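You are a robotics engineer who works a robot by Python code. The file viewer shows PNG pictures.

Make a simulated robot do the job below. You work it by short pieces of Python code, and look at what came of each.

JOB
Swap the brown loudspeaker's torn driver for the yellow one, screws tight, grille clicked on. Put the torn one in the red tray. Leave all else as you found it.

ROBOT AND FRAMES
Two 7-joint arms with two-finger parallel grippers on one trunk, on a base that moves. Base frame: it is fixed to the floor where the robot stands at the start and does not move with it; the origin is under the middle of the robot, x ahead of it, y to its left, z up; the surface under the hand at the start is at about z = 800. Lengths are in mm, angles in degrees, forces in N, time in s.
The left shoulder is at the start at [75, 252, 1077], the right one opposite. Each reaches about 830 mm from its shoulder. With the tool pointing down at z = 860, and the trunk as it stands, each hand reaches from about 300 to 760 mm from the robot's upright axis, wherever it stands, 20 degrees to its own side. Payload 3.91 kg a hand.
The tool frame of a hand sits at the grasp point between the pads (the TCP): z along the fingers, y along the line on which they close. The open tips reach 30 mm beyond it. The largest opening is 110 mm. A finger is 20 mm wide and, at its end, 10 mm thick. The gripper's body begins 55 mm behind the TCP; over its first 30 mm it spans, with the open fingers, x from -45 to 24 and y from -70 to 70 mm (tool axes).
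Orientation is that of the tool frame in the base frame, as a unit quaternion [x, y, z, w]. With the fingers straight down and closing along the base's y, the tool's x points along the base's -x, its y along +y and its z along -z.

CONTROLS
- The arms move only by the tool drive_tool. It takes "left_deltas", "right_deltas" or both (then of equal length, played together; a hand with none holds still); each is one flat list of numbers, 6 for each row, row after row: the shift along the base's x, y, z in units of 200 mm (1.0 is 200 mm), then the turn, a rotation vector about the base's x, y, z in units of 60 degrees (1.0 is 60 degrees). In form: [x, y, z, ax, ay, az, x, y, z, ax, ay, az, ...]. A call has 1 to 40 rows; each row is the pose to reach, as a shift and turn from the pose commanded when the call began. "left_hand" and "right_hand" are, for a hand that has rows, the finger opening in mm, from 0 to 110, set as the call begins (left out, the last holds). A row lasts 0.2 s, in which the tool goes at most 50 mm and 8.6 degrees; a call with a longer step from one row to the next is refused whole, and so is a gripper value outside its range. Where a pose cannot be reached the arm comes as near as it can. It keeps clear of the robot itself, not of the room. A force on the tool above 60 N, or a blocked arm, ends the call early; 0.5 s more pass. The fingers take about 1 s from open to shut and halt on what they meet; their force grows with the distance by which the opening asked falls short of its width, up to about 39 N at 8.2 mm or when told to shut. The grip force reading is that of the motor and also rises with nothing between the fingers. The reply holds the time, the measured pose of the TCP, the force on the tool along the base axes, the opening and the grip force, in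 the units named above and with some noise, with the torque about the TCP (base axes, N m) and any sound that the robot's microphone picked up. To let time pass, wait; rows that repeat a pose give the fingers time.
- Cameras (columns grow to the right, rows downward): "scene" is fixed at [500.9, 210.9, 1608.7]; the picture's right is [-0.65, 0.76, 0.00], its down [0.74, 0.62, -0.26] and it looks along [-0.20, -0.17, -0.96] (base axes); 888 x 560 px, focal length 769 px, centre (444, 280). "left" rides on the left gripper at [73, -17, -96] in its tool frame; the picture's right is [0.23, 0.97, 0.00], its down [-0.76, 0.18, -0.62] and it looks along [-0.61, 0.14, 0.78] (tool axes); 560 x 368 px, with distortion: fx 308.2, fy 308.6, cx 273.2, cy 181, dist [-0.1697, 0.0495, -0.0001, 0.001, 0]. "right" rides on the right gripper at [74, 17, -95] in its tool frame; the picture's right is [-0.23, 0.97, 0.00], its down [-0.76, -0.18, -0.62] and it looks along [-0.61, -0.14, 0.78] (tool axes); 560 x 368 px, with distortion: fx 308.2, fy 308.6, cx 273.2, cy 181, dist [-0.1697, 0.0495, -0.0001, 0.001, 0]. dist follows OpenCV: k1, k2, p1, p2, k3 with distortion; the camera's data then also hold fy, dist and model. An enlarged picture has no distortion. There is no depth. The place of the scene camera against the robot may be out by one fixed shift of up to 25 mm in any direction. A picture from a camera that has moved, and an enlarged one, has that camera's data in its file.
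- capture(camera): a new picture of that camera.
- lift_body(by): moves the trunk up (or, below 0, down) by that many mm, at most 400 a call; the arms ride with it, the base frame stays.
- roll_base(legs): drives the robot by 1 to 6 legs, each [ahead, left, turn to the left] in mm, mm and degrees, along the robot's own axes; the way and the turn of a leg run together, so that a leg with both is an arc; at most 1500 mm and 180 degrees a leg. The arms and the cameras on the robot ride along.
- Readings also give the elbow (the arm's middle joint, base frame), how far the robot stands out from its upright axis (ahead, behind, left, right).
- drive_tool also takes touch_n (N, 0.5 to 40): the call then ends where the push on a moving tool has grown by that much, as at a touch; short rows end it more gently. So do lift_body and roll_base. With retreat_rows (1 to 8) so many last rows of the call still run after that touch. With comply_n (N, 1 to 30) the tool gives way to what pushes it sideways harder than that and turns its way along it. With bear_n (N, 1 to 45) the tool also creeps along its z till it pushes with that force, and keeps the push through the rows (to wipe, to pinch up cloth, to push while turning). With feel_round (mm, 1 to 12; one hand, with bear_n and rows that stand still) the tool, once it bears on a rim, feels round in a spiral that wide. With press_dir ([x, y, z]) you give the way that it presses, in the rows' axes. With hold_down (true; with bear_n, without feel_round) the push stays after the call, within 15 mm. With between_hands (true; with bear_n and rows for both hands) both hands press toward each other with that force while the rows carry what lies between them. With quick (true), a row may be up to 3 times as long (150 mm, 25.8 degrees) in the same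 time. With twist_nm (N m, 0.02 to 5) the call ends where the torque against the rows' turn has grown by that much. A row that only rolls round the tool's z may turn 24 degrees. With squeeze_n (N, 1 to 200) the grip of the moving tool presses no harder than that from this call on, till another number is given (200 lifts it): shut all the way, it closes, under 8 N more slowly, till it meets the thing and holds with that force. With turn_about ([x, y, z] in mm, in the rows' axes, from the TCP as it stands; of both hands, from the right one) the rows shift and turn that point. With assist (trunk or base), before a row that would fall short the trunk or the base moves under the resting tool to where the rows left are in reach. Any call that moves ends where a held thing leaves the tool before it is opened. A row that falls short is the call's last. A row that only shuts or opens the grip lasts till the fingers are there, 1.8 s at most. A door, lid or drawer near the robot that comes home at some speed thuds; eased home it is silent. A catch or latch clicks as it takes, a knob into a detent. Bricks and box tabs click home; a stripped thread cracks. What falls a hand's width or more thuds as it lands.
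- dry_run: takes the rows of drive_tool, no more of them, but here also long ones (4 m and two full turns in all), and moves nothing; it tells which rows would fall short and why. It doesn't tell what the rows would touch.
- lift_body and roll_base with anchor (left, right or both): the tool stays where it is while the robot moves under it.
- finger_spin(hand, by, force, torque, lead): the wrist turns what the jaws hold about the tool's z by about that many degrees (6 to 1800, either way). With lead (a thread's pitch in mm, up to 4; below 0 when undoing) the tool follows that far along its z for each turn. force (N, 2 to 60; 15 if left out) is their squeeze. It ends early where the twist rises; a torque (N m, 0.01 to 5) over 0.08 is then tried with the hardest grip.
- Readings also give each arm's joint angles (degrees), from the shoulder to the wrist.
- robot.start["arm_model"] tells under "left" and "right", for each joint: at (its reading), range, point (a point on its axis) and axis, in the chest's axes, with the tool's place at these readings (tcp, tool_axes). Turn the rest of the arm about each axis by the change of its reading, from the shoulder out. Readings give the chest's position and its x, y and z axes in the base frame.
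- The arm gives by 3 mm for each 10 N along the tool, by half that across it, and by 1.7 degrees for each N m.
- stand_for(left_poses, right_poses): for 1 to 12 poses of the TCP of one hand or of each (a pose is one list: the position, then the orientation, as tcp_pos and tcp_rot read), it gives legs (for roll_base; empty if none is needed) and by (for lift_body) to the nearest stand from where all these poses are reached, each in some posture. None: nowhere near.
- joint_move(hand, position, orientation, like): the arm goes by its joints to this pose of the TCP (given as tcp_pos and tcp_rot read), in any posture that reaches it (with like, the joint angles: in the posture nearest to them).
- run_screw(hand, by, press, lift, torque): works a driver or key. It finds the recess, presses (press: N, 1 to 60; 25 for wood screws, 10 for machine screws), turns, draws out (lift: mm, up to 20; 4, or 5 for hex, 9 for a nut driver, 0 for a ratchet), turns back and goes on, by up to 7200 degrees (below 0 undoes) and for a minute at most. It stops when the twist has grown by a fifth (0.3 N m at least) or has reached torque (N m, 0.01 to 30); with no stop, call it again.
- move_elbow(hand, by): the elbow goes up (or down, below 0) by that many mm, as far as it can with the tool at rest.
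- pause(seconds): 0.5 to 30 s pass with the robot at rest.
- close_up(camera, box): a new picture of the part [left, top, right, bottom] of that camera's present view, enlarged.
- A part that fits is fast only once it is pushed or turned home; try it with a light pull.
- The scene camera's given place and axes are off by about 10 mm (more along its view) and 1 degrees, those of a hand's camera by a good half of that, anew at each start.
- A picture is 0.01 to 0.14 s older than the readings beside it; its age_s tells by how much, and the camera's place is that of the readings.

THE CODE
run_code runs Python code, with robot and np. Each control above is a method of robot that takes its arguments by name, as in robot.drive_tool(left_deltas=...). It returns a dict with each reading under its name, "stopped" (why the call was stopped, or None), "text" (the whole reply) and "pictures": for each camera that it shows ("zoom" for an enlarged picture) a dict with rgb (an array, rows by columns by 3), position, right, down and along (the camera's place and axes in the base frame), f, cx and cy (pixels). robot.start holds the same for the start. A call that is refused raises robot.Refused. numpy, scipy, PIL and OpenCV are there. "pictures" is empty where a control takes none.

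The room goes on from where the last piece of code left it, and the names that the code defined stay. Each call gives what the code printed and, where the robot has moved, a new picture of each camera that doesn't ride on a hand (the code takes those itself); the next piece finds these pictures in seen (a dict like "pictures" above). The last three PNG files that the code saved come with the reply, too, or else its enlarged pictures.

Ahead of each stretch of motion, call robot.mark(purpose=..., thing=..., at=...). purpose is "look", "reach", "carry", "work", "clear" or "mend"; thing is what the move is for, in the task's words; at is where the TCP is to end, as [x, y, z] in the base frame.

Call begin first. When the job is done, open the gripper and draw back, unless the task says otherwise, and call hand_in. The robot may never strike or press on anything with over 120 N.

Request:
begin()

```text
The code runs in /workdir/runs/start0.
time_s: 0.0
left_tcp_pos: [367.2, 333.2, 1040.7]
left_tcp_rot: [-0.001, 1.0, 0.0, 0.001]
left_ft_force: [-0.9, -0.5, 0.1]
left_ft_torque: [0.05, -0.01, -0.04]
left_opening: 109.8
left_grip_force: 0.1
left_joint angles: [16.5, 116.2, 34.2, 126.9, 120.4, -87.9, 47.6]
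left_elbow: [137.7, 543.6, 1227.5]
right_tcp_pos: [496.5, -21.8, 1064.9]
right_tcp_rot: [0.0, 1.0, 0.001, 0.0]
right_ft_force: [-1.0, -0.5, -0.2]
right_ft_torque: [-0.02, -0.01, 0.01]
right_opening: 110.3
right_grip_force: 0.0
right_joint angles: [129.4, 11.1, -69.5, 84.7, -83.7, 112.5, -103.7]
right_elbow: [402.2, -290.2, 1132.8]
trunk travel left (down, up): [-340.0, 174.0]
robot x, y, heading: [-1.6, -2.1, 0.1]
stands out: [543.0, 308.0, 622.0, 360.0]
chest position: [57.7, -0.6, 1086.2]
chest axes: [[0.8541, 0.0, -0.5202], [0.0, 1.0, 0.0], [0.5202, 0.0, 0.8541]]
at 0 s; pictures: scene
```

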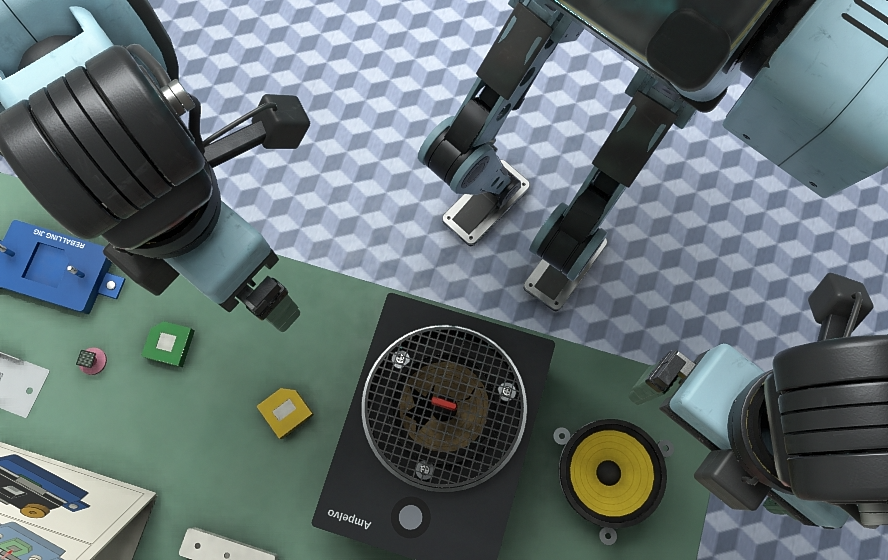

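```python
from PIL import Image
import json
print(robot.start.keys())
print(robot.start['arm_model'])
for c in ['left','right']:
    r=robot.capture(camera=c)
    p=r['pictures'][c]
    print({k:v for k,v in p.items() if k!='rgb'})
    Image.fromarray(p['rgb']).resize((1120,736),Image.LANCZOS).save(c+'.png')
p=robot.start['pictures']['scene']
print({k:v for k,v in p.items() if k!='rgb'})
```

```text
dict_keys(['stopped', 'text', 'time_s', 'left_tcp_pos', 'left_tcp_rot', 'left_ft_force', 'left_ft_torque', 'left_opening', 'left_grip_force', 'left_joint angles', 'left_elbow', 'right_tcp_pos', 'right_tcp_rot', 'right_ft_force', 'right_ft_torque', 'right_opening', 'right_grip_force', 'right_joint angles', 'right_elbow', 'trunk travel left (down, up)', 'robot x, y, heading', 'stands out', 'chest position', 'chest axes', 'pictures', 'arm_model'])
{'left': {'at': [16.46, 116.18, 34.18, 126.87, 120.38, -87.89, 47.57], 'range': [[-66.0, 170.0], [-23.0, 147.0], [-147.0, 147.0], [2.0, 144.0], [-164.0, 164.0], [-115.0, 115.0], [-172.0, 172.0]], 'point': [[20.0, 182.0, 0.0], [20.0, 252.0, 0.0], [7.5, 341.6, 42.2], [-2.1, 543.2, 162.4], [65.1, 487.9, 216.9], [189.5, 334.0, 283.9], [218.2, 334.0, 236.9]], 'axis': [[0.0, -1.0, 0.0], [0.959, 0.0, 0.2834], [0.125, -0.8974, -0.4232], [0.7491, 0.365, -0.5528], [-0.5955, 0.7367, -0.3204], [-0.6293, -0.6757, -0.3841], [-0.5211, 0.0001, 0.8535]], 'slides': [False, False, False, False, False, False, False], 'tcp': [288.5, 334.0, 121.7], 'tool_axes': [[-0.8535, -0.0013, -0.5211], [-0.001, 1.0, -0.0007], [0.5211, -0.0001, -0.8535]]}, 'right': {'at': [129.4, 11.1, -69.51, 84.68, -83.68, 112.52, -103.74], 'range': [[-66.0, 170.0], [-23.0, 147.0], [-147.0, 147.0], [2.0, 144.0], [-164.0, 164.0], [-115.0, 115.0], [-172.0, 172.0]], 'point': [[20.0, -182.0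, 0.0], [20.0, -252.0, 0.0], [95.7, -271.2, 62.2], [269.9, -288.5, 218.8], [291.6, -208.6, 279.7], [289.0, -21.1, 371.8], [317.7, -21.1, 324.9]], 'axis': [[0.0, -1.0, 0.0], [0.6347, 0.0, -0.7728], [0.7583, -0.1926, 0.6228], [-0.6466, -0.3435, 0.6811], [-0.0121, 0.8974, 0.441], [-0.8292, 0.2374, -0.5059], [0.5208, -0.0001, -0.8537]], 'slides': [False, False, False, False, False, False, False], 'tcp': [388.0, -21.2, 209.6], 'tool_axes': [[-0.8537, -0.0001, -0.5208], [0.0, 1.0, -0.0002], [0.5208, -0.0001, -0.8537]]}}
{'position': array([ 293.5,  317.8, 1135.5]), 'right': array([-2.294e-01,  9.734e-01,  4.000e-04]), 'down': array([0.7608, 0.1791, 0.6238]), 'along': array([ 0.6071,  0.1434, -0.7815]), 'f': 308.2, 'cx': 273.2, 'cy': 181.0, 'fy': 308.6, 'dist': array([-1.697e-01,  4.950e-02, -1.000e-04,  1.000e-03,  0.000e+00]), 'model': 'radial', 'age_s': 0.089}
{'position': array([ 424.9,   -5.1, 1160. ]), 'right': array([ 2.271e-01,  9.739e-01, -2.000e-04]), 'down': array([ 0.7614, -0.1773,  0.6236]), 'along': array([ 0.6072, -0.1418, -0.7818]), 'f': 308.2, 'cx': 273.2, 'cy': 181.0, 'fy': 308.6, 'dist': array([-1.697e-01,  4.950e-02, -1.000e-04,  1.000e-03,  0.000e+00]), 'model': 'radial', 'age_s': 0.103}
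{'position': array([ 500.9,  210.9, 1608.7]), 'right': array([-0.6464,  0.763 ,  0.    ]), 'down': array([ 0.7359,  0.6234, -0.2642]), 'along': array([-0.2016, -0.1708, -0.9645]), 'f': 769.3, 'cx': 444.0, 'cy': 280.0, 'age_s': 0.083}
at 0 s; pictures: left.png, right.png
```

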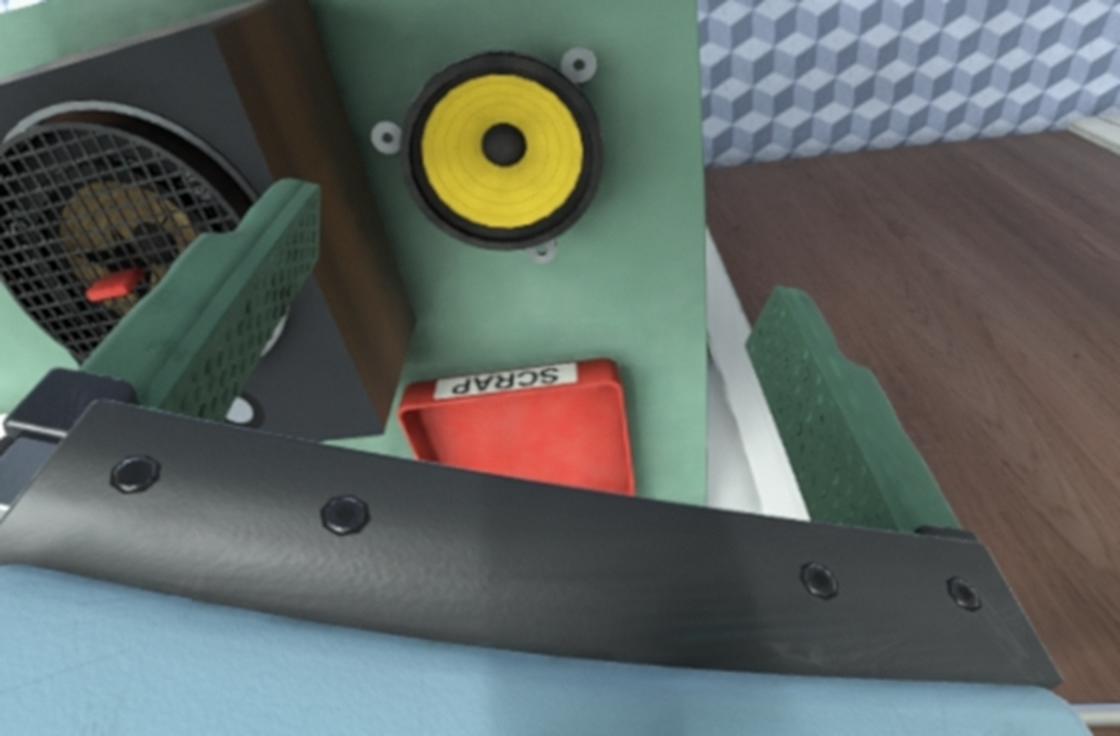

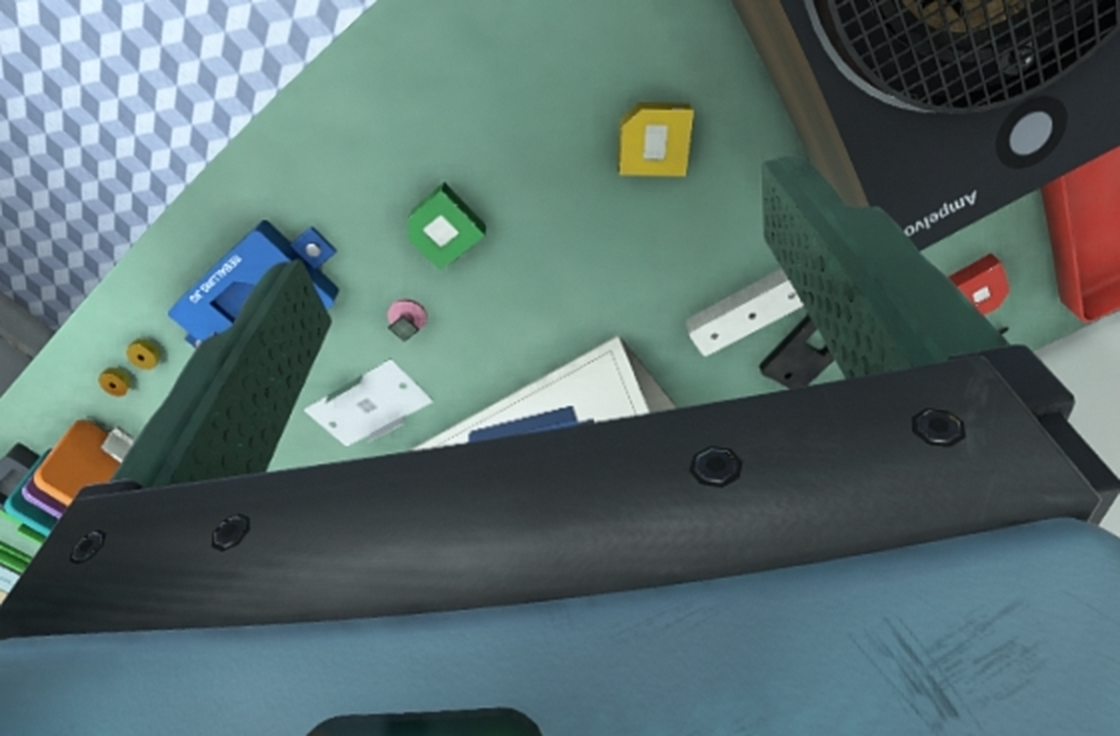

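```python
def zoom(cam,box,name):
    r=robot.close_up(camera=cam,box=box)
    p=r['pictures']['zoom']
    Image.fromarray(p['rgb']).save(name+'.png')
    print(name,p['rgb'].shape,{k:v for k,v in p.items() if k!='rgb'})
    return p
z1=zoom('scene',[340,310,550,510],'z1')
z2=zoom('scene',[530,400,700,560],'z2')
z3=zoom('left',[0,0,200,230],'z3')
```

```text
z1 (560, 888, 3) {'position': array([ 500.9,  210.9, 1608.7]), 'right': array([-0.6464,  0.763 ,  0.    ]), 'down': array([ 0.7359,  0.6234, -0.2642]), 'along': array([-0.2016, -0.1708, -0.9645]), 'f': 2154.0, 'cx': 441.2, 'cy': -84.0, 'age_s': 0.083}
z2 (560, 888, 3) {'position': array([ 500.9,  210.9, 1608.7]), 'right': array([-0.6464,  0.763 ,  0.    ]), 'down': array([ 0.7359,  0.6234, -0.2642]), 'along': array([-0.2016, -0.1708, -0.9645]), 'f': 2692.5, 'cx': -154.5, 'cy': -420.0, 'age_s': 0.083}
z3 (369, 560, 3) {'position': array([ 293.5,  317.8, 1135.5]), 'right': array([-2.294e-01,  9.734e-01,  4.000e-04]), 'down': array([0.7608, 0.1791, 0.6238]), 'along': array([ 0.6071,  0.1434, -0.7815]), 'f': 424.9, 'cx': 462.4, 'cy': 291.7, 'age_s': 0.089}
at 0 s; pictures: z1.png, z2.png, z3.png
```

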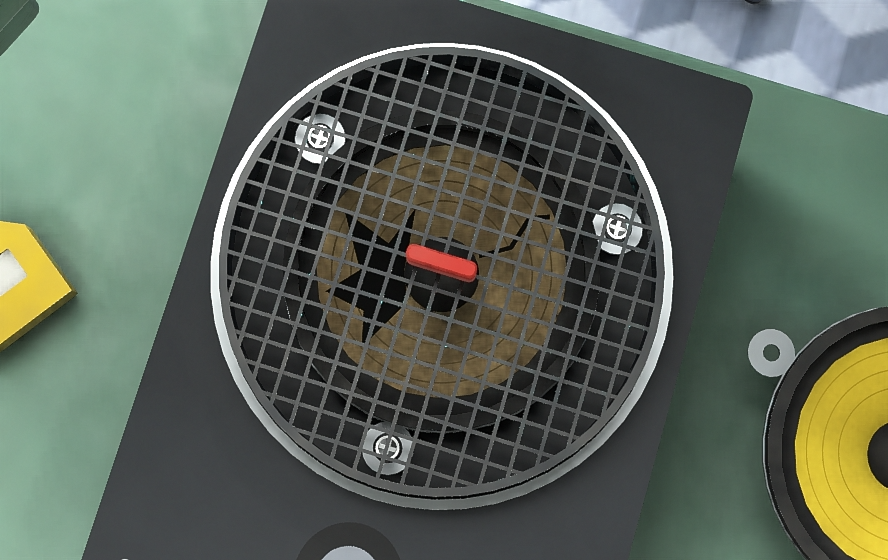

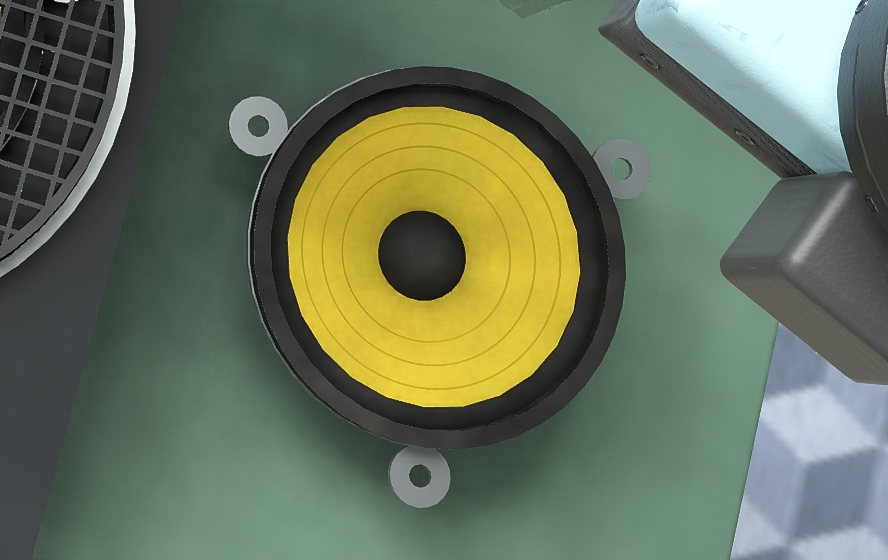

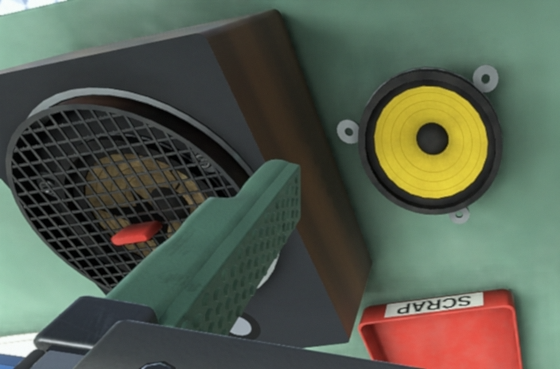

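```python
z1=zoom('right',[0,150,180,300],'z1')
z2=zoom('right',[330,60,560,220],'z2')
z3=zoom('scene',[0,200,330,560],'z3')
```

```text
z1 (369, 560, 3) {'position': array([ 424.9,   -5.1, 1160. ]), 'right': array([ 2.271e-01,  9.739e-01, -2.000e-04]), 'down': array([ 0.7614, -0.1773,  0.6236]), 'along': array([ 0.6072, -0.1418, -0.7818]), 'f': 656.9, 'cx': 714.9, 'cy': 75.2, 'age_s': 0.103}
z2 (369, 560, 3) {'position': array([ 424.9,   -5.1, 1160. ]), 'right': array([ 2.271e-01,  9.739e-01, -2.000e-04]), 'down': array([ 0.7614, -0.1773,  0.6236]), 'along': array([ 0.6072, -0.1418, -0.7818]), 'f': 615.9, 'cx': -109.0, 'cy': 279.7, 'age_s': 0.103}
z3 (560, 888, 3) {'position': array([ 500.9,  210.9, 1608.7]), 'right': array([-0.6464,  0.763 ,  0.    ]), 'down': array([ 0.7359,  0.6234, -0.2642]), 'along': array([-0.2016, -0.1708, -0.9645]), 'f': 1196.7, 'cx': 690.7, 'cy': 124.4, 'age_s': 0.083}
at 0 s; pictures: z1.png, z2.png, z3.png
```

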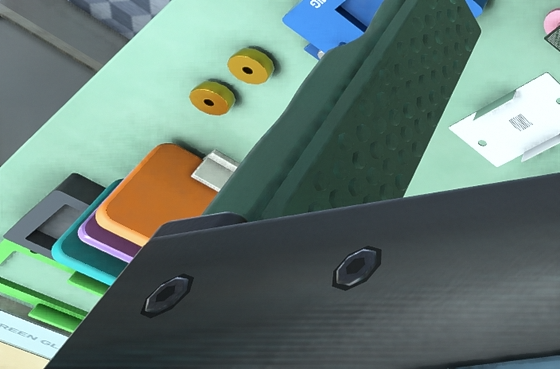

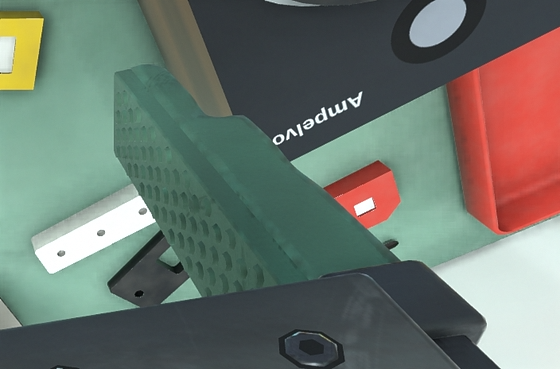

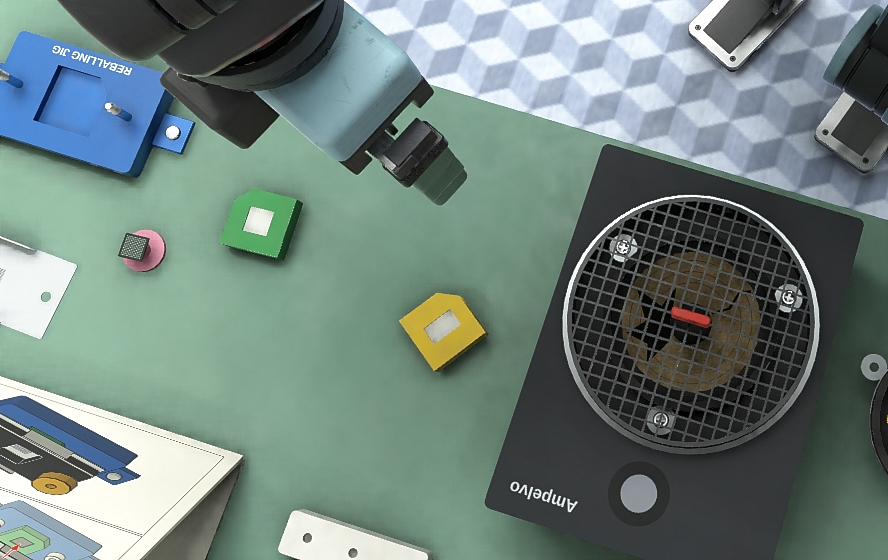

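```python
z1=zoom('scene',[380,340,420,378],'z1')
z2=zoom('scene',[488,374,528,410],'z2')
z3=zoom('scene',[405,452,445,488],'z3')
```

```text
z1 (560, 888, 3) {'position': array([ 500.9,  210.9, 1608.7]), 'right': array([-0.6464,  0.763 ,  0.    ]), 'down': array([ 0.7359,  0.6234, -0.2642]), 'along': array([-0.2016, -0.1708, -0.9645]), 'f': 11337.0, 'cx': 1092.4, 'cy': -884.2, 'age_s': 0.083}
z2 (560, 888, 3) {'position': array([ 500.9,  210.9, 1608.7]), 'right': array([-0.6464,  0.763 ,  0.    ]), 'down': array([ 0.7359,  0.6234, -0.2642]), 'along': array([-0.2016, -0.1708, -0.9645]), 'f': 11966.8, 'cx': -551.6, 'cy': -1462.2, 'age_s': 0.083}
z3 (560, 888, 3) {'position': array([ 500.9,  210.9, 1608.7]), 'right': array([-0.6464,  0.763 ,  0.    ]), 'down': array([ 0.7359,  0.6234, -0.2642]), 'along': array([-0.2016, -0.1708, -0.9645]), 'f': 11966.8, 'cx': 739.6, 'cy': -2675.6, 'age_s': 0.083}
at 0 s; pictures: z1.png, z2.png, z3.png
```

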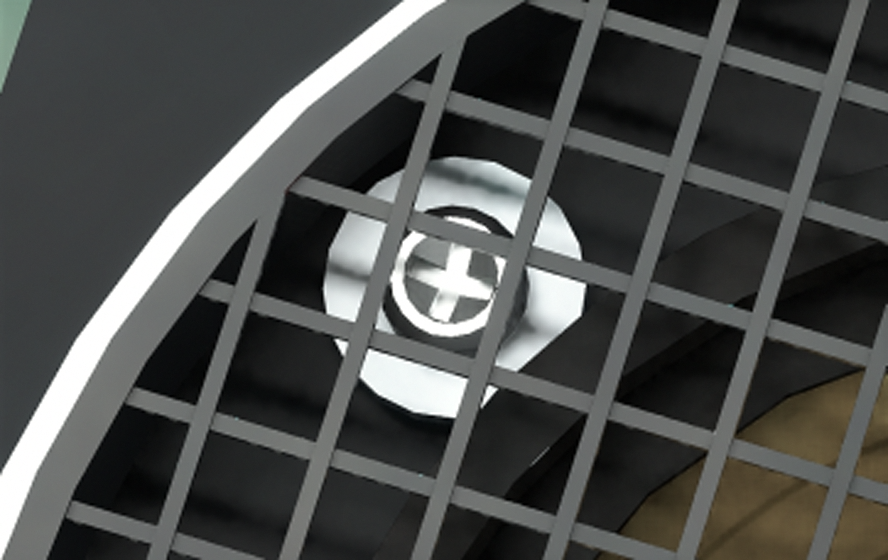

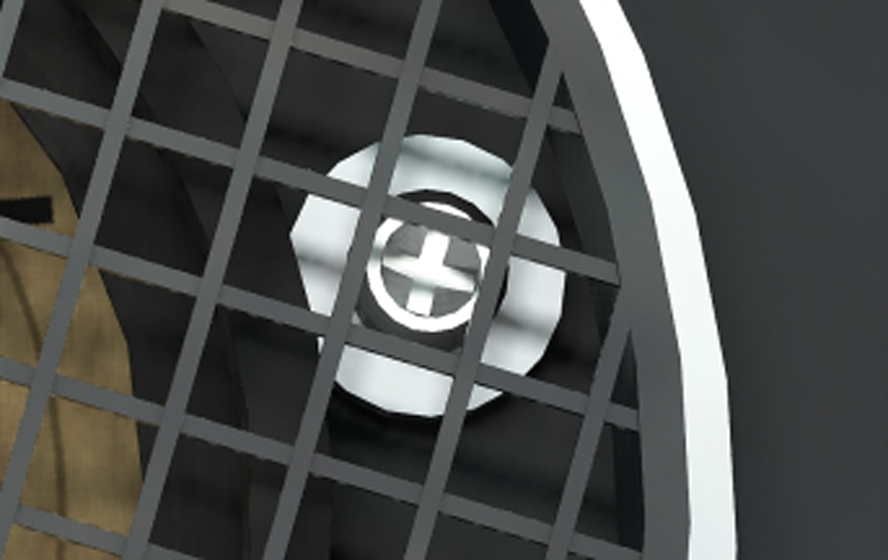

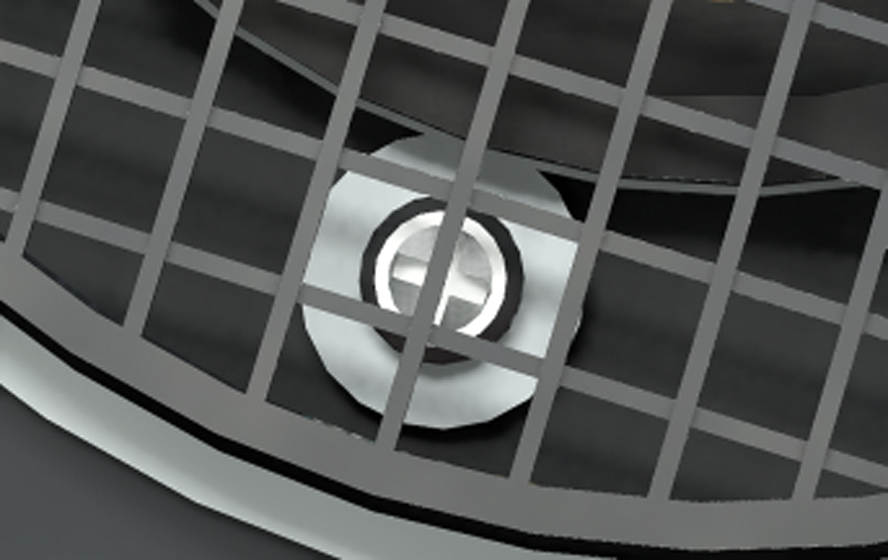

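```python
import cv2
from scipy.spatial.transform import Rotation as Rot
def proj(p,P):
    P=np.asarray(P,float); d=P-p['position']
    x=d@p['right']; y=d@p['down']; z=d@p['along']
    x=x/z; y=y/z
    if 'dist' in p and p.get('dist') is not None:
        k1,k2,p1,p2,k3=p['dist']; r2=x*x+y*y
        s=1+k1*r2+k2*r2*r2+k3*r2**3
        x,y=x*s+2*p1*x*y+p2*(r2+2*x*x), y*s+p1*(r2+2*y*y)+2*p2*x*y
    return np.stack([p['f']*x+p['cx'],p.get('fy',p['f'])*y+p['cy']],-1),z
def ray(p,uv):
    u,v=uv
    x=(u-p['cx'])/p['f']; y=(v-p['cy'])/p.get('fy',p['f'])
    if 'dist' in p and p.get('dist') is not None:
        K=np.array([[p['f'],0,p['cx']],[0,p['fy'],p['cy']],[0,0,1]])
        x,y=cv2.undistortPointsIter(np.array([[[u,v]]],float),K,np.array(p['dist']),None,None,(3,100,1e-9))[0,0]
    d=x*p['right']+y*p['down']+p['along']
    return np.array(p['position'],float),d/np.linalg.norm(d)
def onz(p,uv,z):
    o,d=ray(p,uv); return o+d*(z-o[2])/d[2]
def tri(*obs):
    A=np.zeros((3,3));b=np.zeros(3);rs=[]
    for p,uv in obs:
        o,d=ray(p,uv);M=np.eye(3)-np.outer(d,d);A+=M;b+=M@o;rs.append((o,M))
    X=np.linalg.solve(A,b)
    return X,[round(float(np.linalg.norm(M@(X-o))),2) for o,M in rs]
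def ortho(p,z,x0,x1,y0,y1,s=1.0):
    # picture up = +x, left = +y
    xs=np.arange(x1,x0,-1/s); ys=np.arange(y1,y0,-1/s)
    X,Y=np.meshgrid(xs,ys,indexing='ij')
    uv,zz=proj(p,np.stack([X,Y,np.full_like(X,z)],-1))
    uv[zz<=0]=-1
    im=cv2.remap(p['rgb'],uv[...,0].astype('f4'),uv[...,1].astype('f4'),cv2.INTER_CUBIC)
    return im
def grid(im,x0,x1,y0,y1,s,step=100):
    im=im.copy()
    for x in np.arange(np.ceil(x0/step)*step,x1,step):
        r=int(round((x1-x)*s)); cv2.line(im,(0,r),(im.shape[1],r),(255,255,0),1); cv2.putText(im,str(int(x)),(2,r-2),0,0.4,(255,255,0),1)
    for y in np.arange(np.ceil(y0/step)*step,y1,step):
        c=int(round((y1-y)*s)); cv2.line(im,(c,0),(c,im.shape[0]),(255,255,0),1); cv2.putText(im,str(int(y)),(c+2,12),0,0.4,(255,255,0),1)
    return im
S0=robot.capture(camera='scene')['pictures']['scene']
L0=robot.capture(camera='left')['pictures']['left']
R0=robot.capture(camera='right')['pictures']['right']
for n,p in [('a',S0),('b',L0),('c',R0)]:
    Image.fromarray(grid(ortho(p,800,100,1000,-600,600,0.8),100,1000,-600,600,0.8)).save(n+'.png')
```

```text
at 0 s; pictures: a.png, b.png, c.png
```

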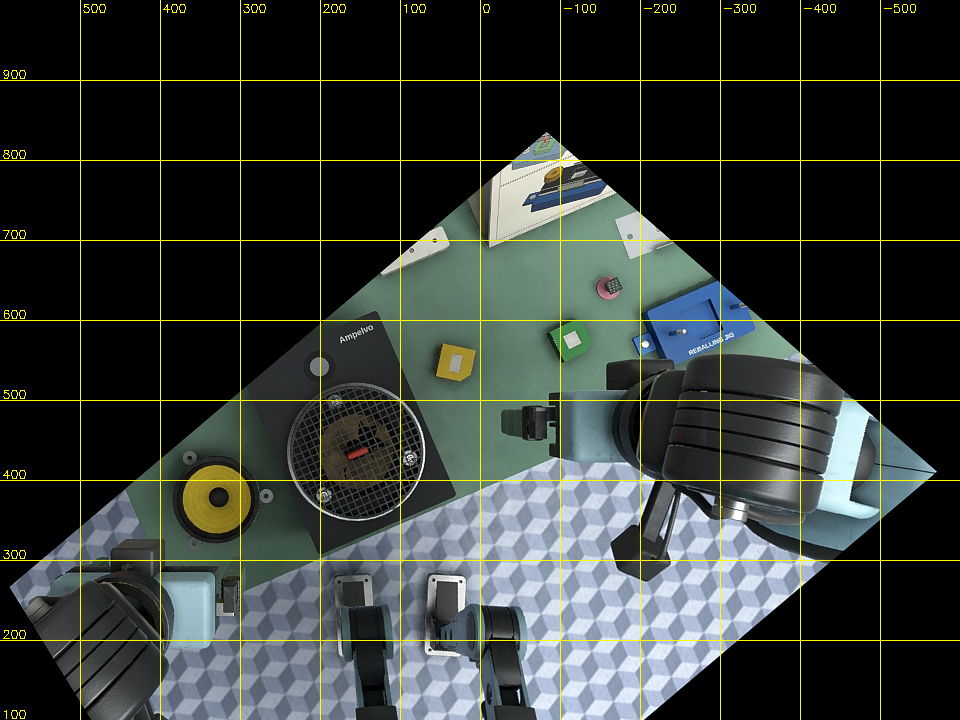

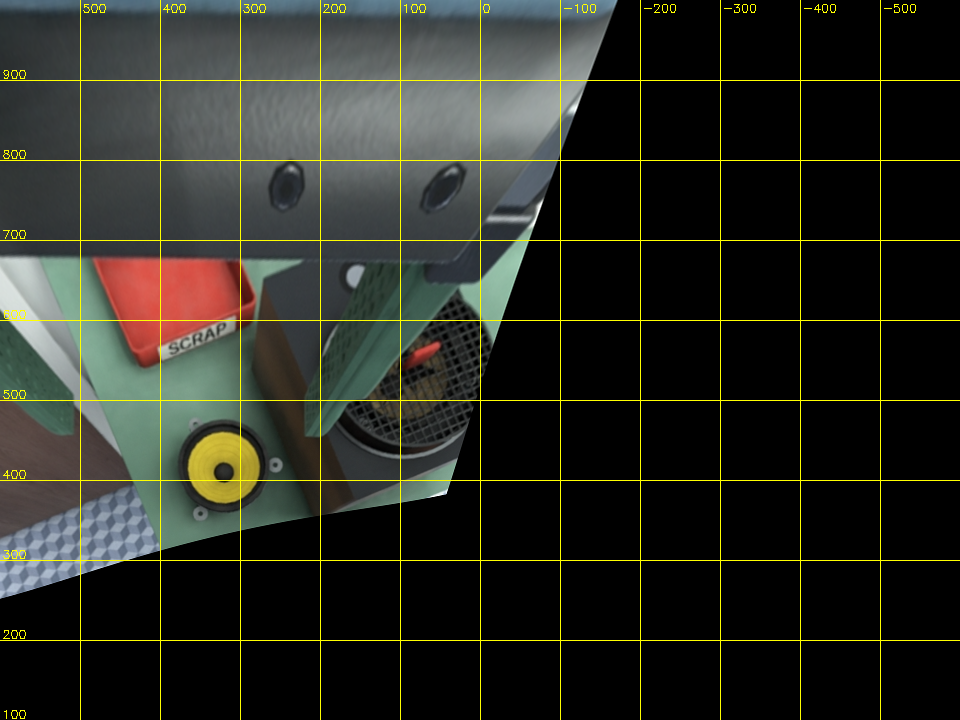

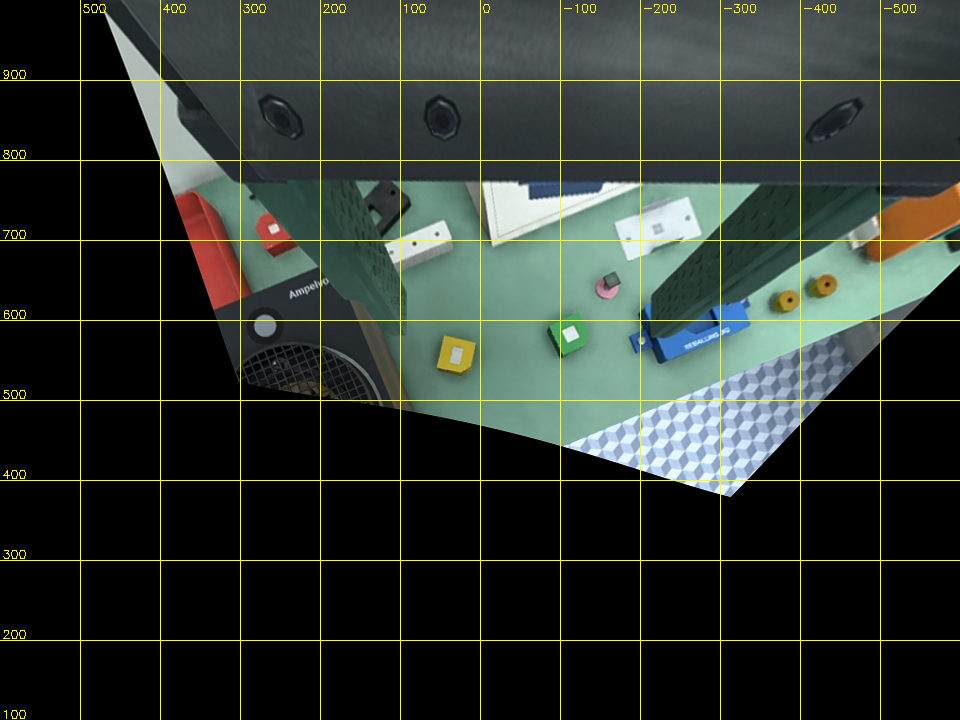

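```python
print('tweeter',tri((S0,(410,517)),(R0,(515.5,66.5))))
print('yellow blk',tri((S0,(284,410)),(R0,(327.5,71))))
print('green blk',tri((S0,(168,342)),(R0,(220,115.5))))
print('hole',tri((S0,(197,546)),(R0,(357,168))), tri((S0,(227,555.5)),(R0,(376,158))))
print('tab',tri((S0,(444,404)),(L0,(57,143))))
print('ear1',tri((S0,(562,436)),(L0,(193.5,69))))
print('ear2',tri((S0,(666,448)),(L0,(289.5,32.5))))
print('ear3',tri((S0,(608,536)),(L0,(271,124.5))))
print('corner',tri((S0,(555,341)),(L0,(106,13))))
last=robot.start
def st(r):
    global last
    last=r
    out=[f"t={r['time_s']} stopped={r['stopped']}"]
    for h in ['left','right']:
        out.append(f"{h}: pos {r[h+'_tcp_pos']} rot {r[h+'_tcp_rot']} F {r[h+'_ft_force']} T {r[h+'_ft_torque']} open {r[h+'_opening']} grip {r[h+'_grip_force']} J {r[h+'_joint angles']}")
    print('\n'.join(out))
    for l in r['text'].split('\n'):
        if not l.startswith(('left_','right_','chest','stands','trunk','time_s','robot x')): print('  >',l)
DOWN=Rot.from_quat([0,1,0,0])
def ori(yaw=0,pitch=0,roll=0):
    # pitch>0: fingers lean ahead
    return Rot.from_euler('z',yaw,degrees=True)*Rot.from_euler('y',-pitch,degrees=True)*Rot.from_euler('x',roll,degrees=True)*DOWN
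def now():
    global last
    last=robot.capture(camera='left'); return last
def pose(h,r=None):
    r=r or now()
    return np.array(r[h+'_tcp_pos'],float),Rot.from_quat(r[h+'_tcp_rot'])
def mpose(h,n=6):
    rs=[now() for i in range(n)]
    return np.mean([r[h+'_tcp_pos'] for r in rs],0),Rot.from_quat([r[h+'_tcp_rot'] for r in rs]).mean()
from scipy.spatial.transform import Slerp
def path_rows(p0,R0_,wps,v=35,w=7,n=None,smooth=True):
    P=[np.array(p0,float)]+[np.array(a,float) for a,b in wps]
    Rs=[R0_]
    for a,b in wps: Rs.append(b if b is not None else Rs[-1])
    c=[0]
    for i in range(1,len(P)):
        c.append(c[-1]+max(np.linalg.norm(P[i]-P[i-1])/v,np.degrees((Rs[i]*Rs[i-1].inv()).magnitude())/w,1e-3))
    c=np.array(c); N=n or max(1,int(np.ceil(c[-1]+(1 if c[-1]>2 else 0))))
    wt=np.ones(N)
    if N>=4: wt[0]=wt[-1]=0.5
    s=np.cumsum(wt)/wt.sum()*c[-1]; s[-1]=c[-1]; s=np.minimum(s,c[-1])
    sl=Slerp(c,Rot.concatenate(Rs)); P=np.array(P)
    pts=np.stack([np.interp(s,c,P[:,k]) for k in range(3)],1)
    rows=[];prev=np.zeros(3)
    for q,si in zip(pts,s):
        rv=(sl(si)*R0_.inv()).as_rotvec(degrees=True)
        if np.linalg.norm(rv)>1e-6:
            alt=rv-360*rv/np.linalg.norm(rv)
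            if np.linalg.norm(alt-prev)<np.linalg.norm(rv-prev): rv=alt
        prev=rv
        rows+=list((q-P[0])/200)+list(rv/60)
    return [float(x) for x in rows]
def go(h,wps,v=35,w=7,hand=None,dry=False,hold=0,**kw):
    p0,R_=mpose(h,3)
    rows=path_rows(p0,R_,wps,v,w)
    rows+=rows[-6:]*hold
    a={h+'_deltas':rows}
    if dry:
        r=robot.dry_run(**a); print(r['text']); return r
    if hand is not None: a[h+'_hand']=hand
    r=robot.drive_tool(**a,**kw); st(r); return r
def cap(c,name=None,k=2):
    p=robot.capture(camera=c)['pictures'][c]
    if name:
        im=Image.fromarray(p['rgb']); im.resize((im.width*k,im.height*k),Image.LANCZOS).save(name+'.png')
    return p
print([now()['right_tcp_pos'] for i in range(4)])
go('right',[([545,-15,1090],ori(20,20))],dry=True)
```

```text
tweeter (array([543.04706343, 199.41151493, 895.94651951]), [6.31, 6.31])
yellow blk (array([548.72019827,  31.47626781, 813.36776233]), [3.83, 3.83])
green blk (array([ 572.64854134, -104.47842433,  823.58299939]), [1.29, 1.29])
hole (array([700.68028813,  55.92132058, 806.87584455]), [3.42, 3.42]) (array([688.56526706,  84.24753733, 806.72663432]), [4.2, 4.2])
tab (array([448.46093863, 167.90246136, 935.1393039 ]), [5.04, 5.04])
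ear1 (array([392.27900257, 266.53410595, 869.52222083]), [3.21, 3.21])
ear2 (array([341.18203569, 341.4879789 , 890.63571711]), [0.27, 0.27])
ear3 (array([434.15791499, 350.05967   , 866.99895397]), [1.29, 1.29])
corner (array([341.49936029, 208.83819363, 920.09952814]), [8.14, 8.14])
Traceback (most recent call last):
  File "code6", line 70, in <module>
    print([now()['right_tcp_pos'] for i in range(4)])
           ~~~~~^^^^^^^^^^^^^^^^^
KeyError: 'right_tcp_pos'
at 0 s; pictures: none, as the robot has not moved
```

```python
r=robot.capture(camera='right'); print(r.keys()); print(r['text'])
last=robot.start
def pose(h,r=None):
    r=r or last
    return np.array(r[h+'_tcp_pos'],float),Rot.from_quat(r[h+'_tcp_rot'])
def mpose(h,n=1): return pose(h)
r=go('right',[([545,-15,1090],ori(20,20))],dry=True); print(r.keys())
```

```text
dict_keys(['stopped', 'text', 'taken', 'pictures'])
taken
every row is in reach
dict_keys(['stopped', 'text', 'every row is in reach', 'pictures'])
at 0 s; pictures: scene
```

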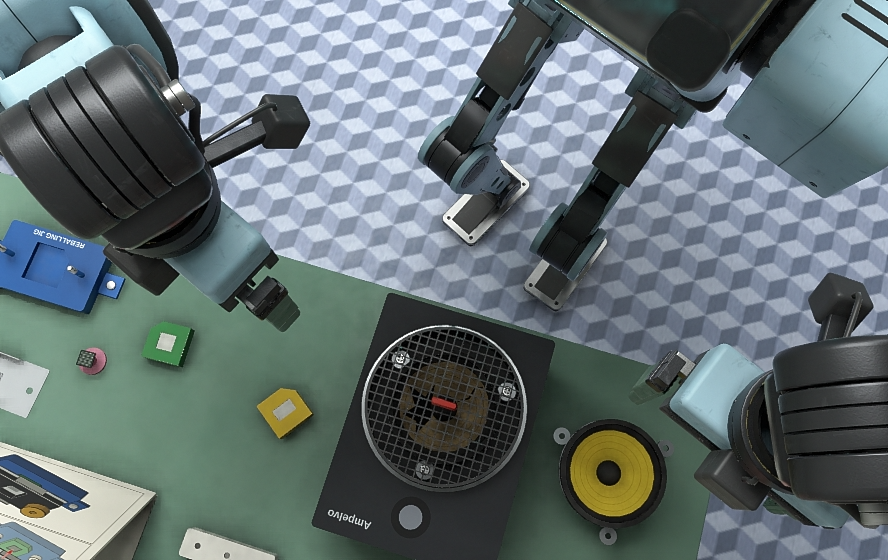

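```python
robot.mark(purpose='look',thing='screwdriver at the back of the bench',at=[545,-15,1090])
r=go('right',[([545,-15,1090],ori(20,20))])
R1=cap('right','r1')
```

```text
t=1.6 stopped=None
left: pos [367.2, 333.1, 1040.7] rot [-0.001, 1.0, 0.0, 0.0] F [-0.1, -0.3, -0.7] T [0.0, 0.02, 0.02] open 109.8 grip 0.1 J [16.4, 116.2, 34.1, 126.9, 120.3, -87.8, 47.6]
right: pos [547.1, -14.5, 1089.1] rot [-0.17, 0.97, 0.029, 0.17] F [-0.5, -0.3, 0.8] T [0.01, 0.0, -0.01] open 110.3 grip 0.1 J [138.2, 15.8, -79.2, 88.1, -90.2, 94.0, -126.7]
  > right joints allow a turn about the tool's z of: [300.0, -40.0]
at 2 s; pictures: scene, r1.png
```

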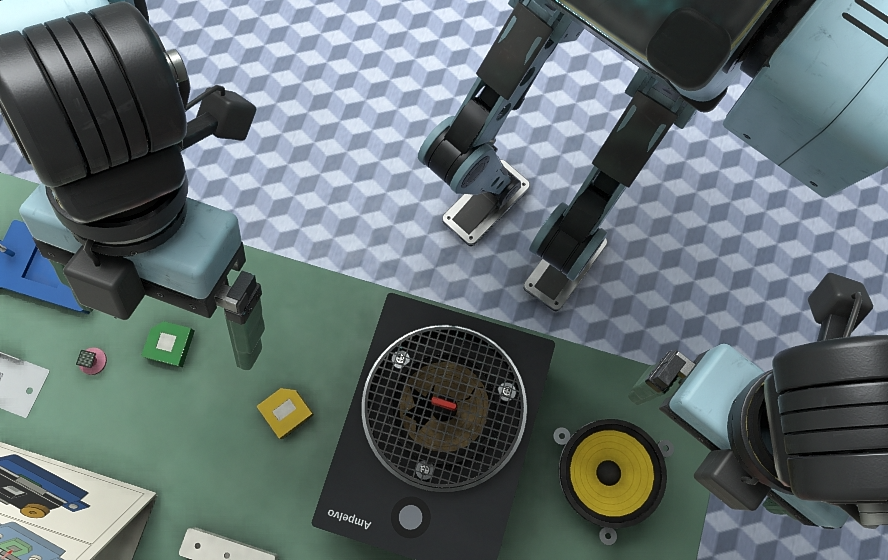

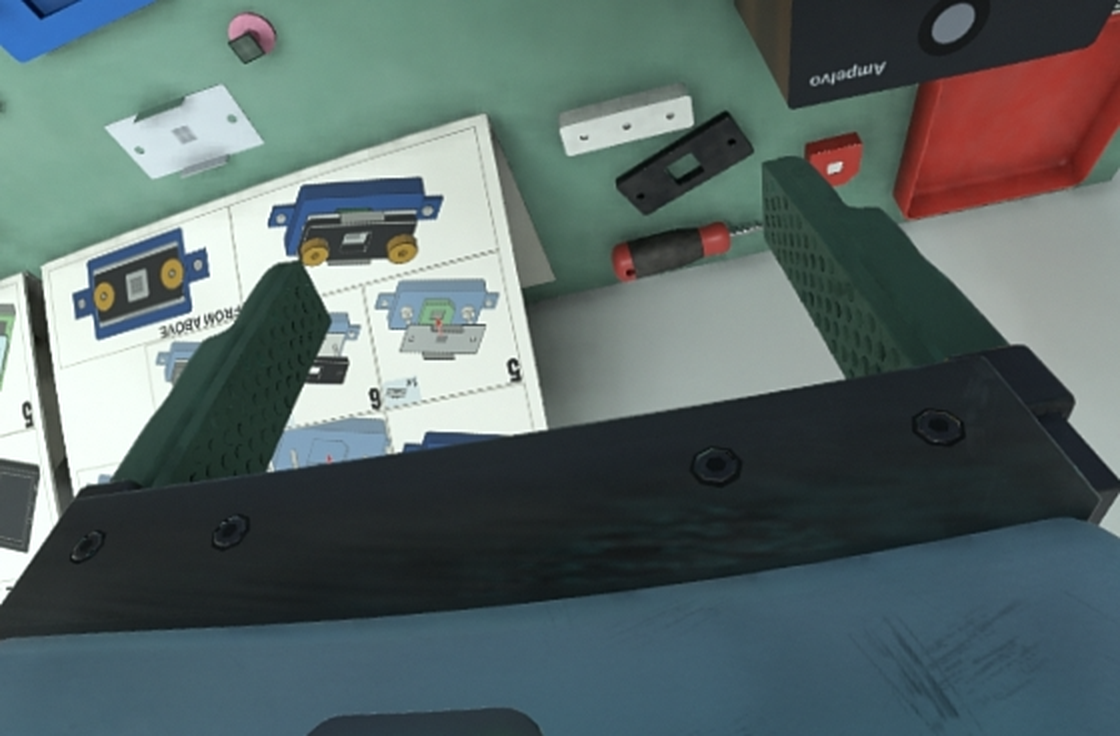

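```python
z1=zoom('right',[290,90,400,160],'z1')
z2=zoom('right',[270,30,390,115],'z2')
Image.fromarray(grid(ortho(R1,800,500,1100,-500,500,1.0),500,1100,-500,500,1.0)).save('c.png')
```

```text
z1 (369, 560, 3) {'position': array([ 445. ,  -33.9, 1154.2]), 'right': array([-0.1299,  0.9886,  0.0758]), 'down': array([0.5333, 0.0053, 0.8458]), 'along': array([ 0.8359,  0.1504, -0.528 ]), 'f': 1493.0, 'cx': -81.3, 'cy': 465.2, 'age_s': 0.076}
z2 (369, 560, 3) {'position': array([ 445. ,  -33.9, 1154.2]), 'right': array([-0.1299,  0.9886,  0.0758]), 'down': array([0.5333, 0.0053, 0.8458]), 'along': array([ 0.8359,  0.1504, -0.528 ]), 'f': 1202.0, 'cx': 43.5, 'cy': 628.1, 'age_s': 0.076}
at 2 s; pictures: z1.png, z2.png, c.png
```

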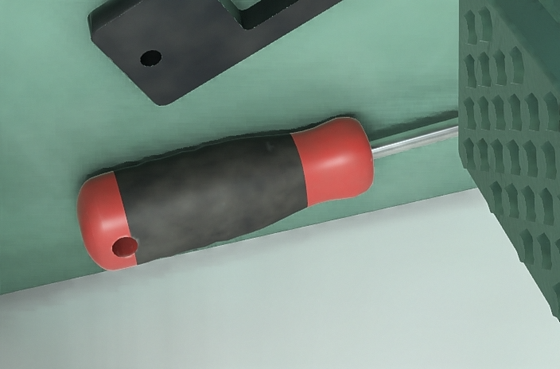

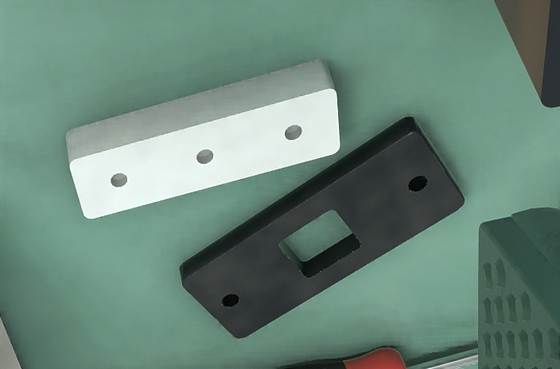

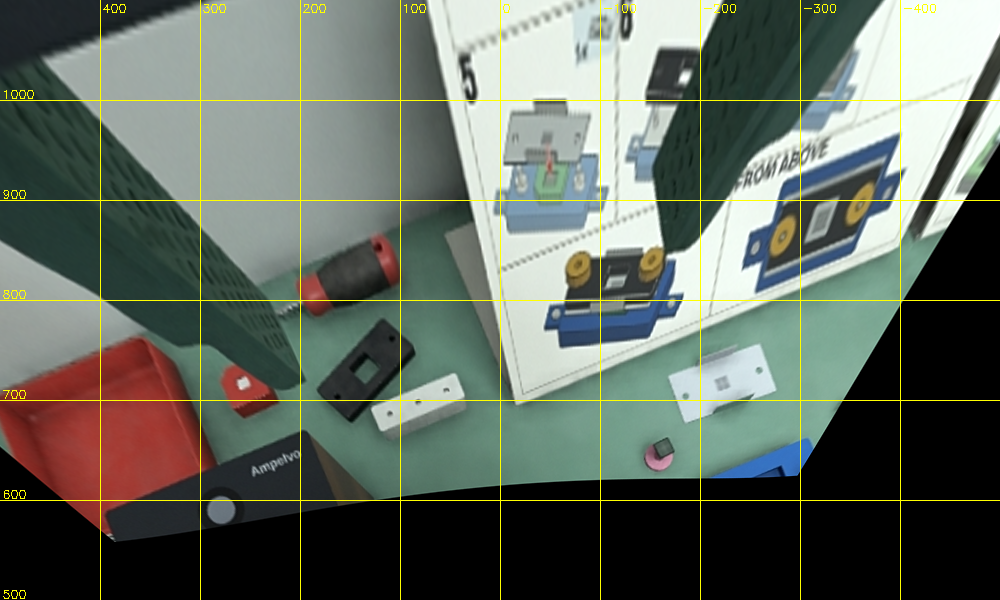

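```python
a=onz(S0,(280,256),800); b=onz(S0,(640,363),800); print(a,b,np.degrees(np.arctan2(-(b-a)[0],(b-a)[1])))
TH=23.0
U=np.array([np.cos(np.radians(TH)),np.sin(np.radians(TH)),0]);V=np.array([-U[1],U[0],0]);Z=np.array([0,0,1.])
def uv(P): P=np.asarray(P,float); return np.round(np.array([P@U,P@V,P[2]]),1)
def W(u,v,z): return u*U+v*V+z*Z
print('front',uv(a),uv(b))
for q in [(705,168),(1070,130)]: print('door foot',uv(onz(L0,np.array(q)/2,0)))
for q in [(697,10),(706,490)]: print('left edge',uv(onz(L0,np.array(q)/2,800)))
for q in [(527,302),(765,251),(905,222)]: print('back edge',uv(onz(R1,np.array(q)/2,800)))
for q in [(78,222),(373,154),(458,133),(160,160),(175,255)]: print('sd',uv(onz(z1,q,816)))
print('tip',uv(onz(R0,(503,165),805)))
for a,b in [((119,180),(357,168)),((205,156),(376,158)),((293,132),(396,148))]:
    X,e=tri((z2,a),(R0,b)); print('hole',uv(X),e)
z4=zoom('left',[330,60,560,280],'z1')
z5=zoom('left',[170,0,320,140],'z2')
z6=zoom('scene',[620,330,888,560],'z3')
```

```text
[427.52946135 -87.54936977 800.        ] [267.25647097 284.89099172 800.        ] 23.283754736917984
front [ 359.3 -247.6  800. ] [357.3 157.8 800. ]
door foot [868.7 406.8   0. ]
door foot [ 878.9 1161.3    0. ]
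left edge [449.1 245.  800. ]
left edge [819.  243.3 800. ]
back edge [ 842.5 -319.9  800. ]
back edge [846.4 -97.7 800. ]
back edge [847.9  31.5 800. ]
sd [ 795.6 -232.1  816. ]
sd [ 796.8 -132.3  816. ]
sd [ 796.5 -104.8  816. ]
sd [ 774.8 -200.8  816. ]
sd [ 825.5 -202.2  816. ]
tip [801.8 -31.8 805. ]
hole [ 676.3 -227.1  797.9] [0.8, 0.8]
hole [ 678.4 -196.3  795.5] [0.72, 0.72]
hole [ 685.1 -164.6  788. ] [0.34, 0.34]
z1 (369, 560, 3) {'position': array([ 293.5,  317.8, 1135.4]), 'right': array([-2.294e-01,  9.734e-01,  4.000e-04]), 'down': array([0.761 , 0.1791, 0.6236]), 'along': array([ 0.607 ,  0.1434, -0.7817]), 'f': 447.4, 'cx': 72.9, 'cy': 203.1, 'age_s': 0.096}
z2 (369, 560, 3) {'position': array([ 293.5,  317.8, 1135.4]), 'right': array([-2.294e-01,  9.734e-01,  4.000e-04]), 'down': array([0.761 , 0.1791, 0.6236]), 'along': array([ 0.607 ,  0.1434, -0.7817]), 'f': 735.0, 'cx': 354.2, 'cy': 467.1, 'age_s': 0.096}
z3 (560, 888, 3) {'position': array([ 500.9,  210.9, 1608.7]), 'right': array([-0.6464,  0.763 ,  0.    ]), 'down': array([ 0.7359,  0.6234, -0.2642]), 'along': array([-0.2016, -0.1708, -0.9645]), 'f': 1873.1, 'cx': -193.0, 'cy': -121.7, 'age_s': 0.089}
at 2 s; pictures: z1.png, z2.png, z3.png
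```

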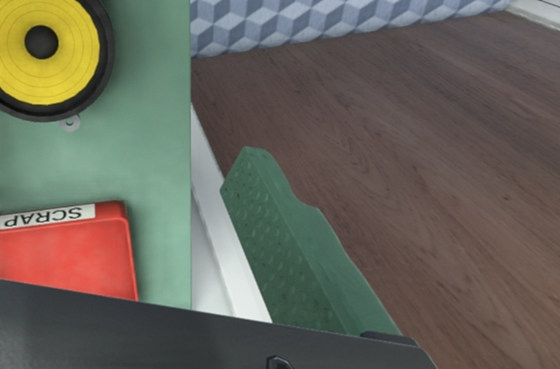

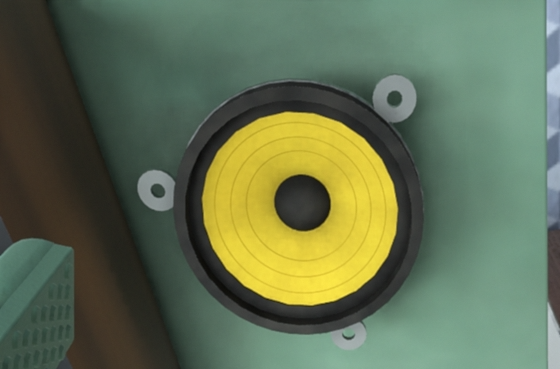

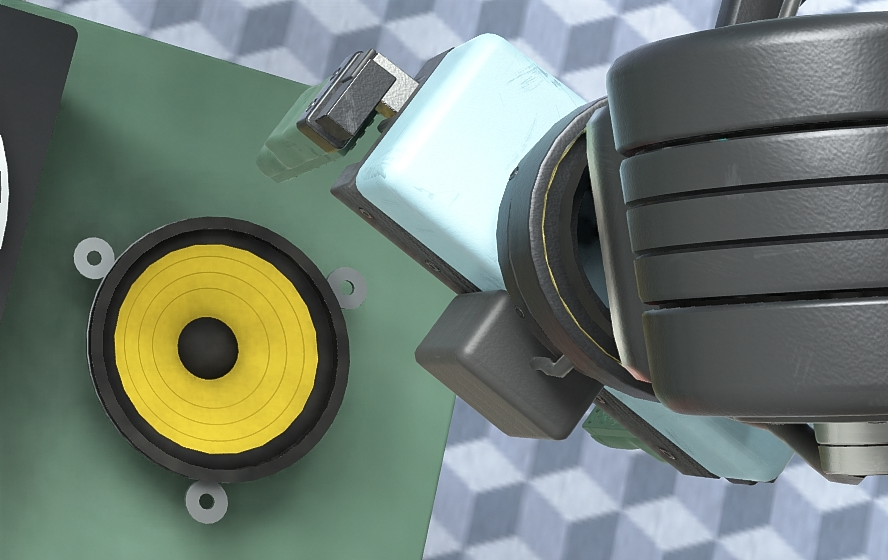

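```python
TH=23.3
U=np.array([np.cos(np.radians(TH)),np.sin(np.radians(TH)),0]);V=np.array([-U[1],U[0],0])
def RU(a): return Rot.from_rotvec(U*a,degrees=True)
def RV(a): return Rot.from_rotvec(V*a,degrees=True)
def RZ(a): return Rot.from_rotvec(Z*a,degrees=True)
def P7(p,R): return [float(x) for x in list(p)+list(R.as_quat())]
Lp=[P7(W(800,-165,828),RV(-10)*ori(TH-90)),P7(W(680,-225,850),ori(TH-30)),P7(W(480,140,880),ori(TH)),P7(W(750,110,900),ori(TH)),P7(W(470,-25,940),ori(TH))]
Rp=[P7(W(440,20,1100),ori(TH)),P7(W(530,-25,1100),ori(TH)),P7(W(430,-240,850),ori(TH+90)),P7(W(470,-25,960),ori(TH+90))]
print(robot.stand_for(left_poses=Lp,right_poses=Rp)['text'])
print(robot.stand_for(left_poses=Lp)['text'])
print(robot.stand_for(left_poses=Lp[1:])['text'])
print(robot.stand_for(right_poses=Rp)['text'])
print(last['text'])
print(onz(S0,(470,240),0),onz(S0,(555,308),0))
```

```text
legs: None
by: None
legs: [[150.0, -150.0, 0.0]]
by: -100.0
legs: [[150.0, -150.0, 0.0]]
by: -100.0
legs: [[75.0, 75.0, 0.0], [0.0, 0.0, 15.0]]
by: 0.0
time_s: 1.6
left_tcp_pos: [367.2, 333.1, 1040.7]
left_tcp_rot: [-0.001, 1.0, 0.0, 0.0]
left_ft_force: [-0.1, -0.3, -0.7]
left_ft_torque: [0.0, 0.02, 0.02]
left_opening: 109.8
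left_grip_force: 0.1
left_joint angles: [16.4, 116.2, 34.1, 126.9, 120.3, -87.8, 47.6]
left_elbow: [137.7, 543.6, 1227.5]
right_tcp_pos: [547.1, -14.5, 1089.1]
right_tcp_rot: [-0.17, 0.97, 0.029, 0.17]
right_ft_force: [-0.5, -0.3, 0.8]
right_ft_torque: [0.01, 0.0, -0.01]
right_opening: 110.3
right_grip_force: 0.1
right_joint angles: [138.2, 15.8, -79.2, 88.1, -90.2, 94.0, -126.7]
right_elbow: [387.1, -312.3, 1179.3]
right joints allow a turn about the tool's z of: [300.0, -40.0]
trunk travel left (down, up): [-340.0, 174.0]
robot x, y, heading: [-1.6, -2.1, 0.1]
stands out: [587.0, 308.0, 622.0, 382.0]
chest position: [58.3, 0.3, 1086.6]
chest axes: [[0.8544, 0.0, -0.5196], [0.0, 1.0, 0.0], [0.5196, 0.0, 0.8544]]
[ 58.08461578 -89.30788363   0.        ] [ 58.17576984 148.11319501   0.        ]
at 2 s; pictures: scene
```

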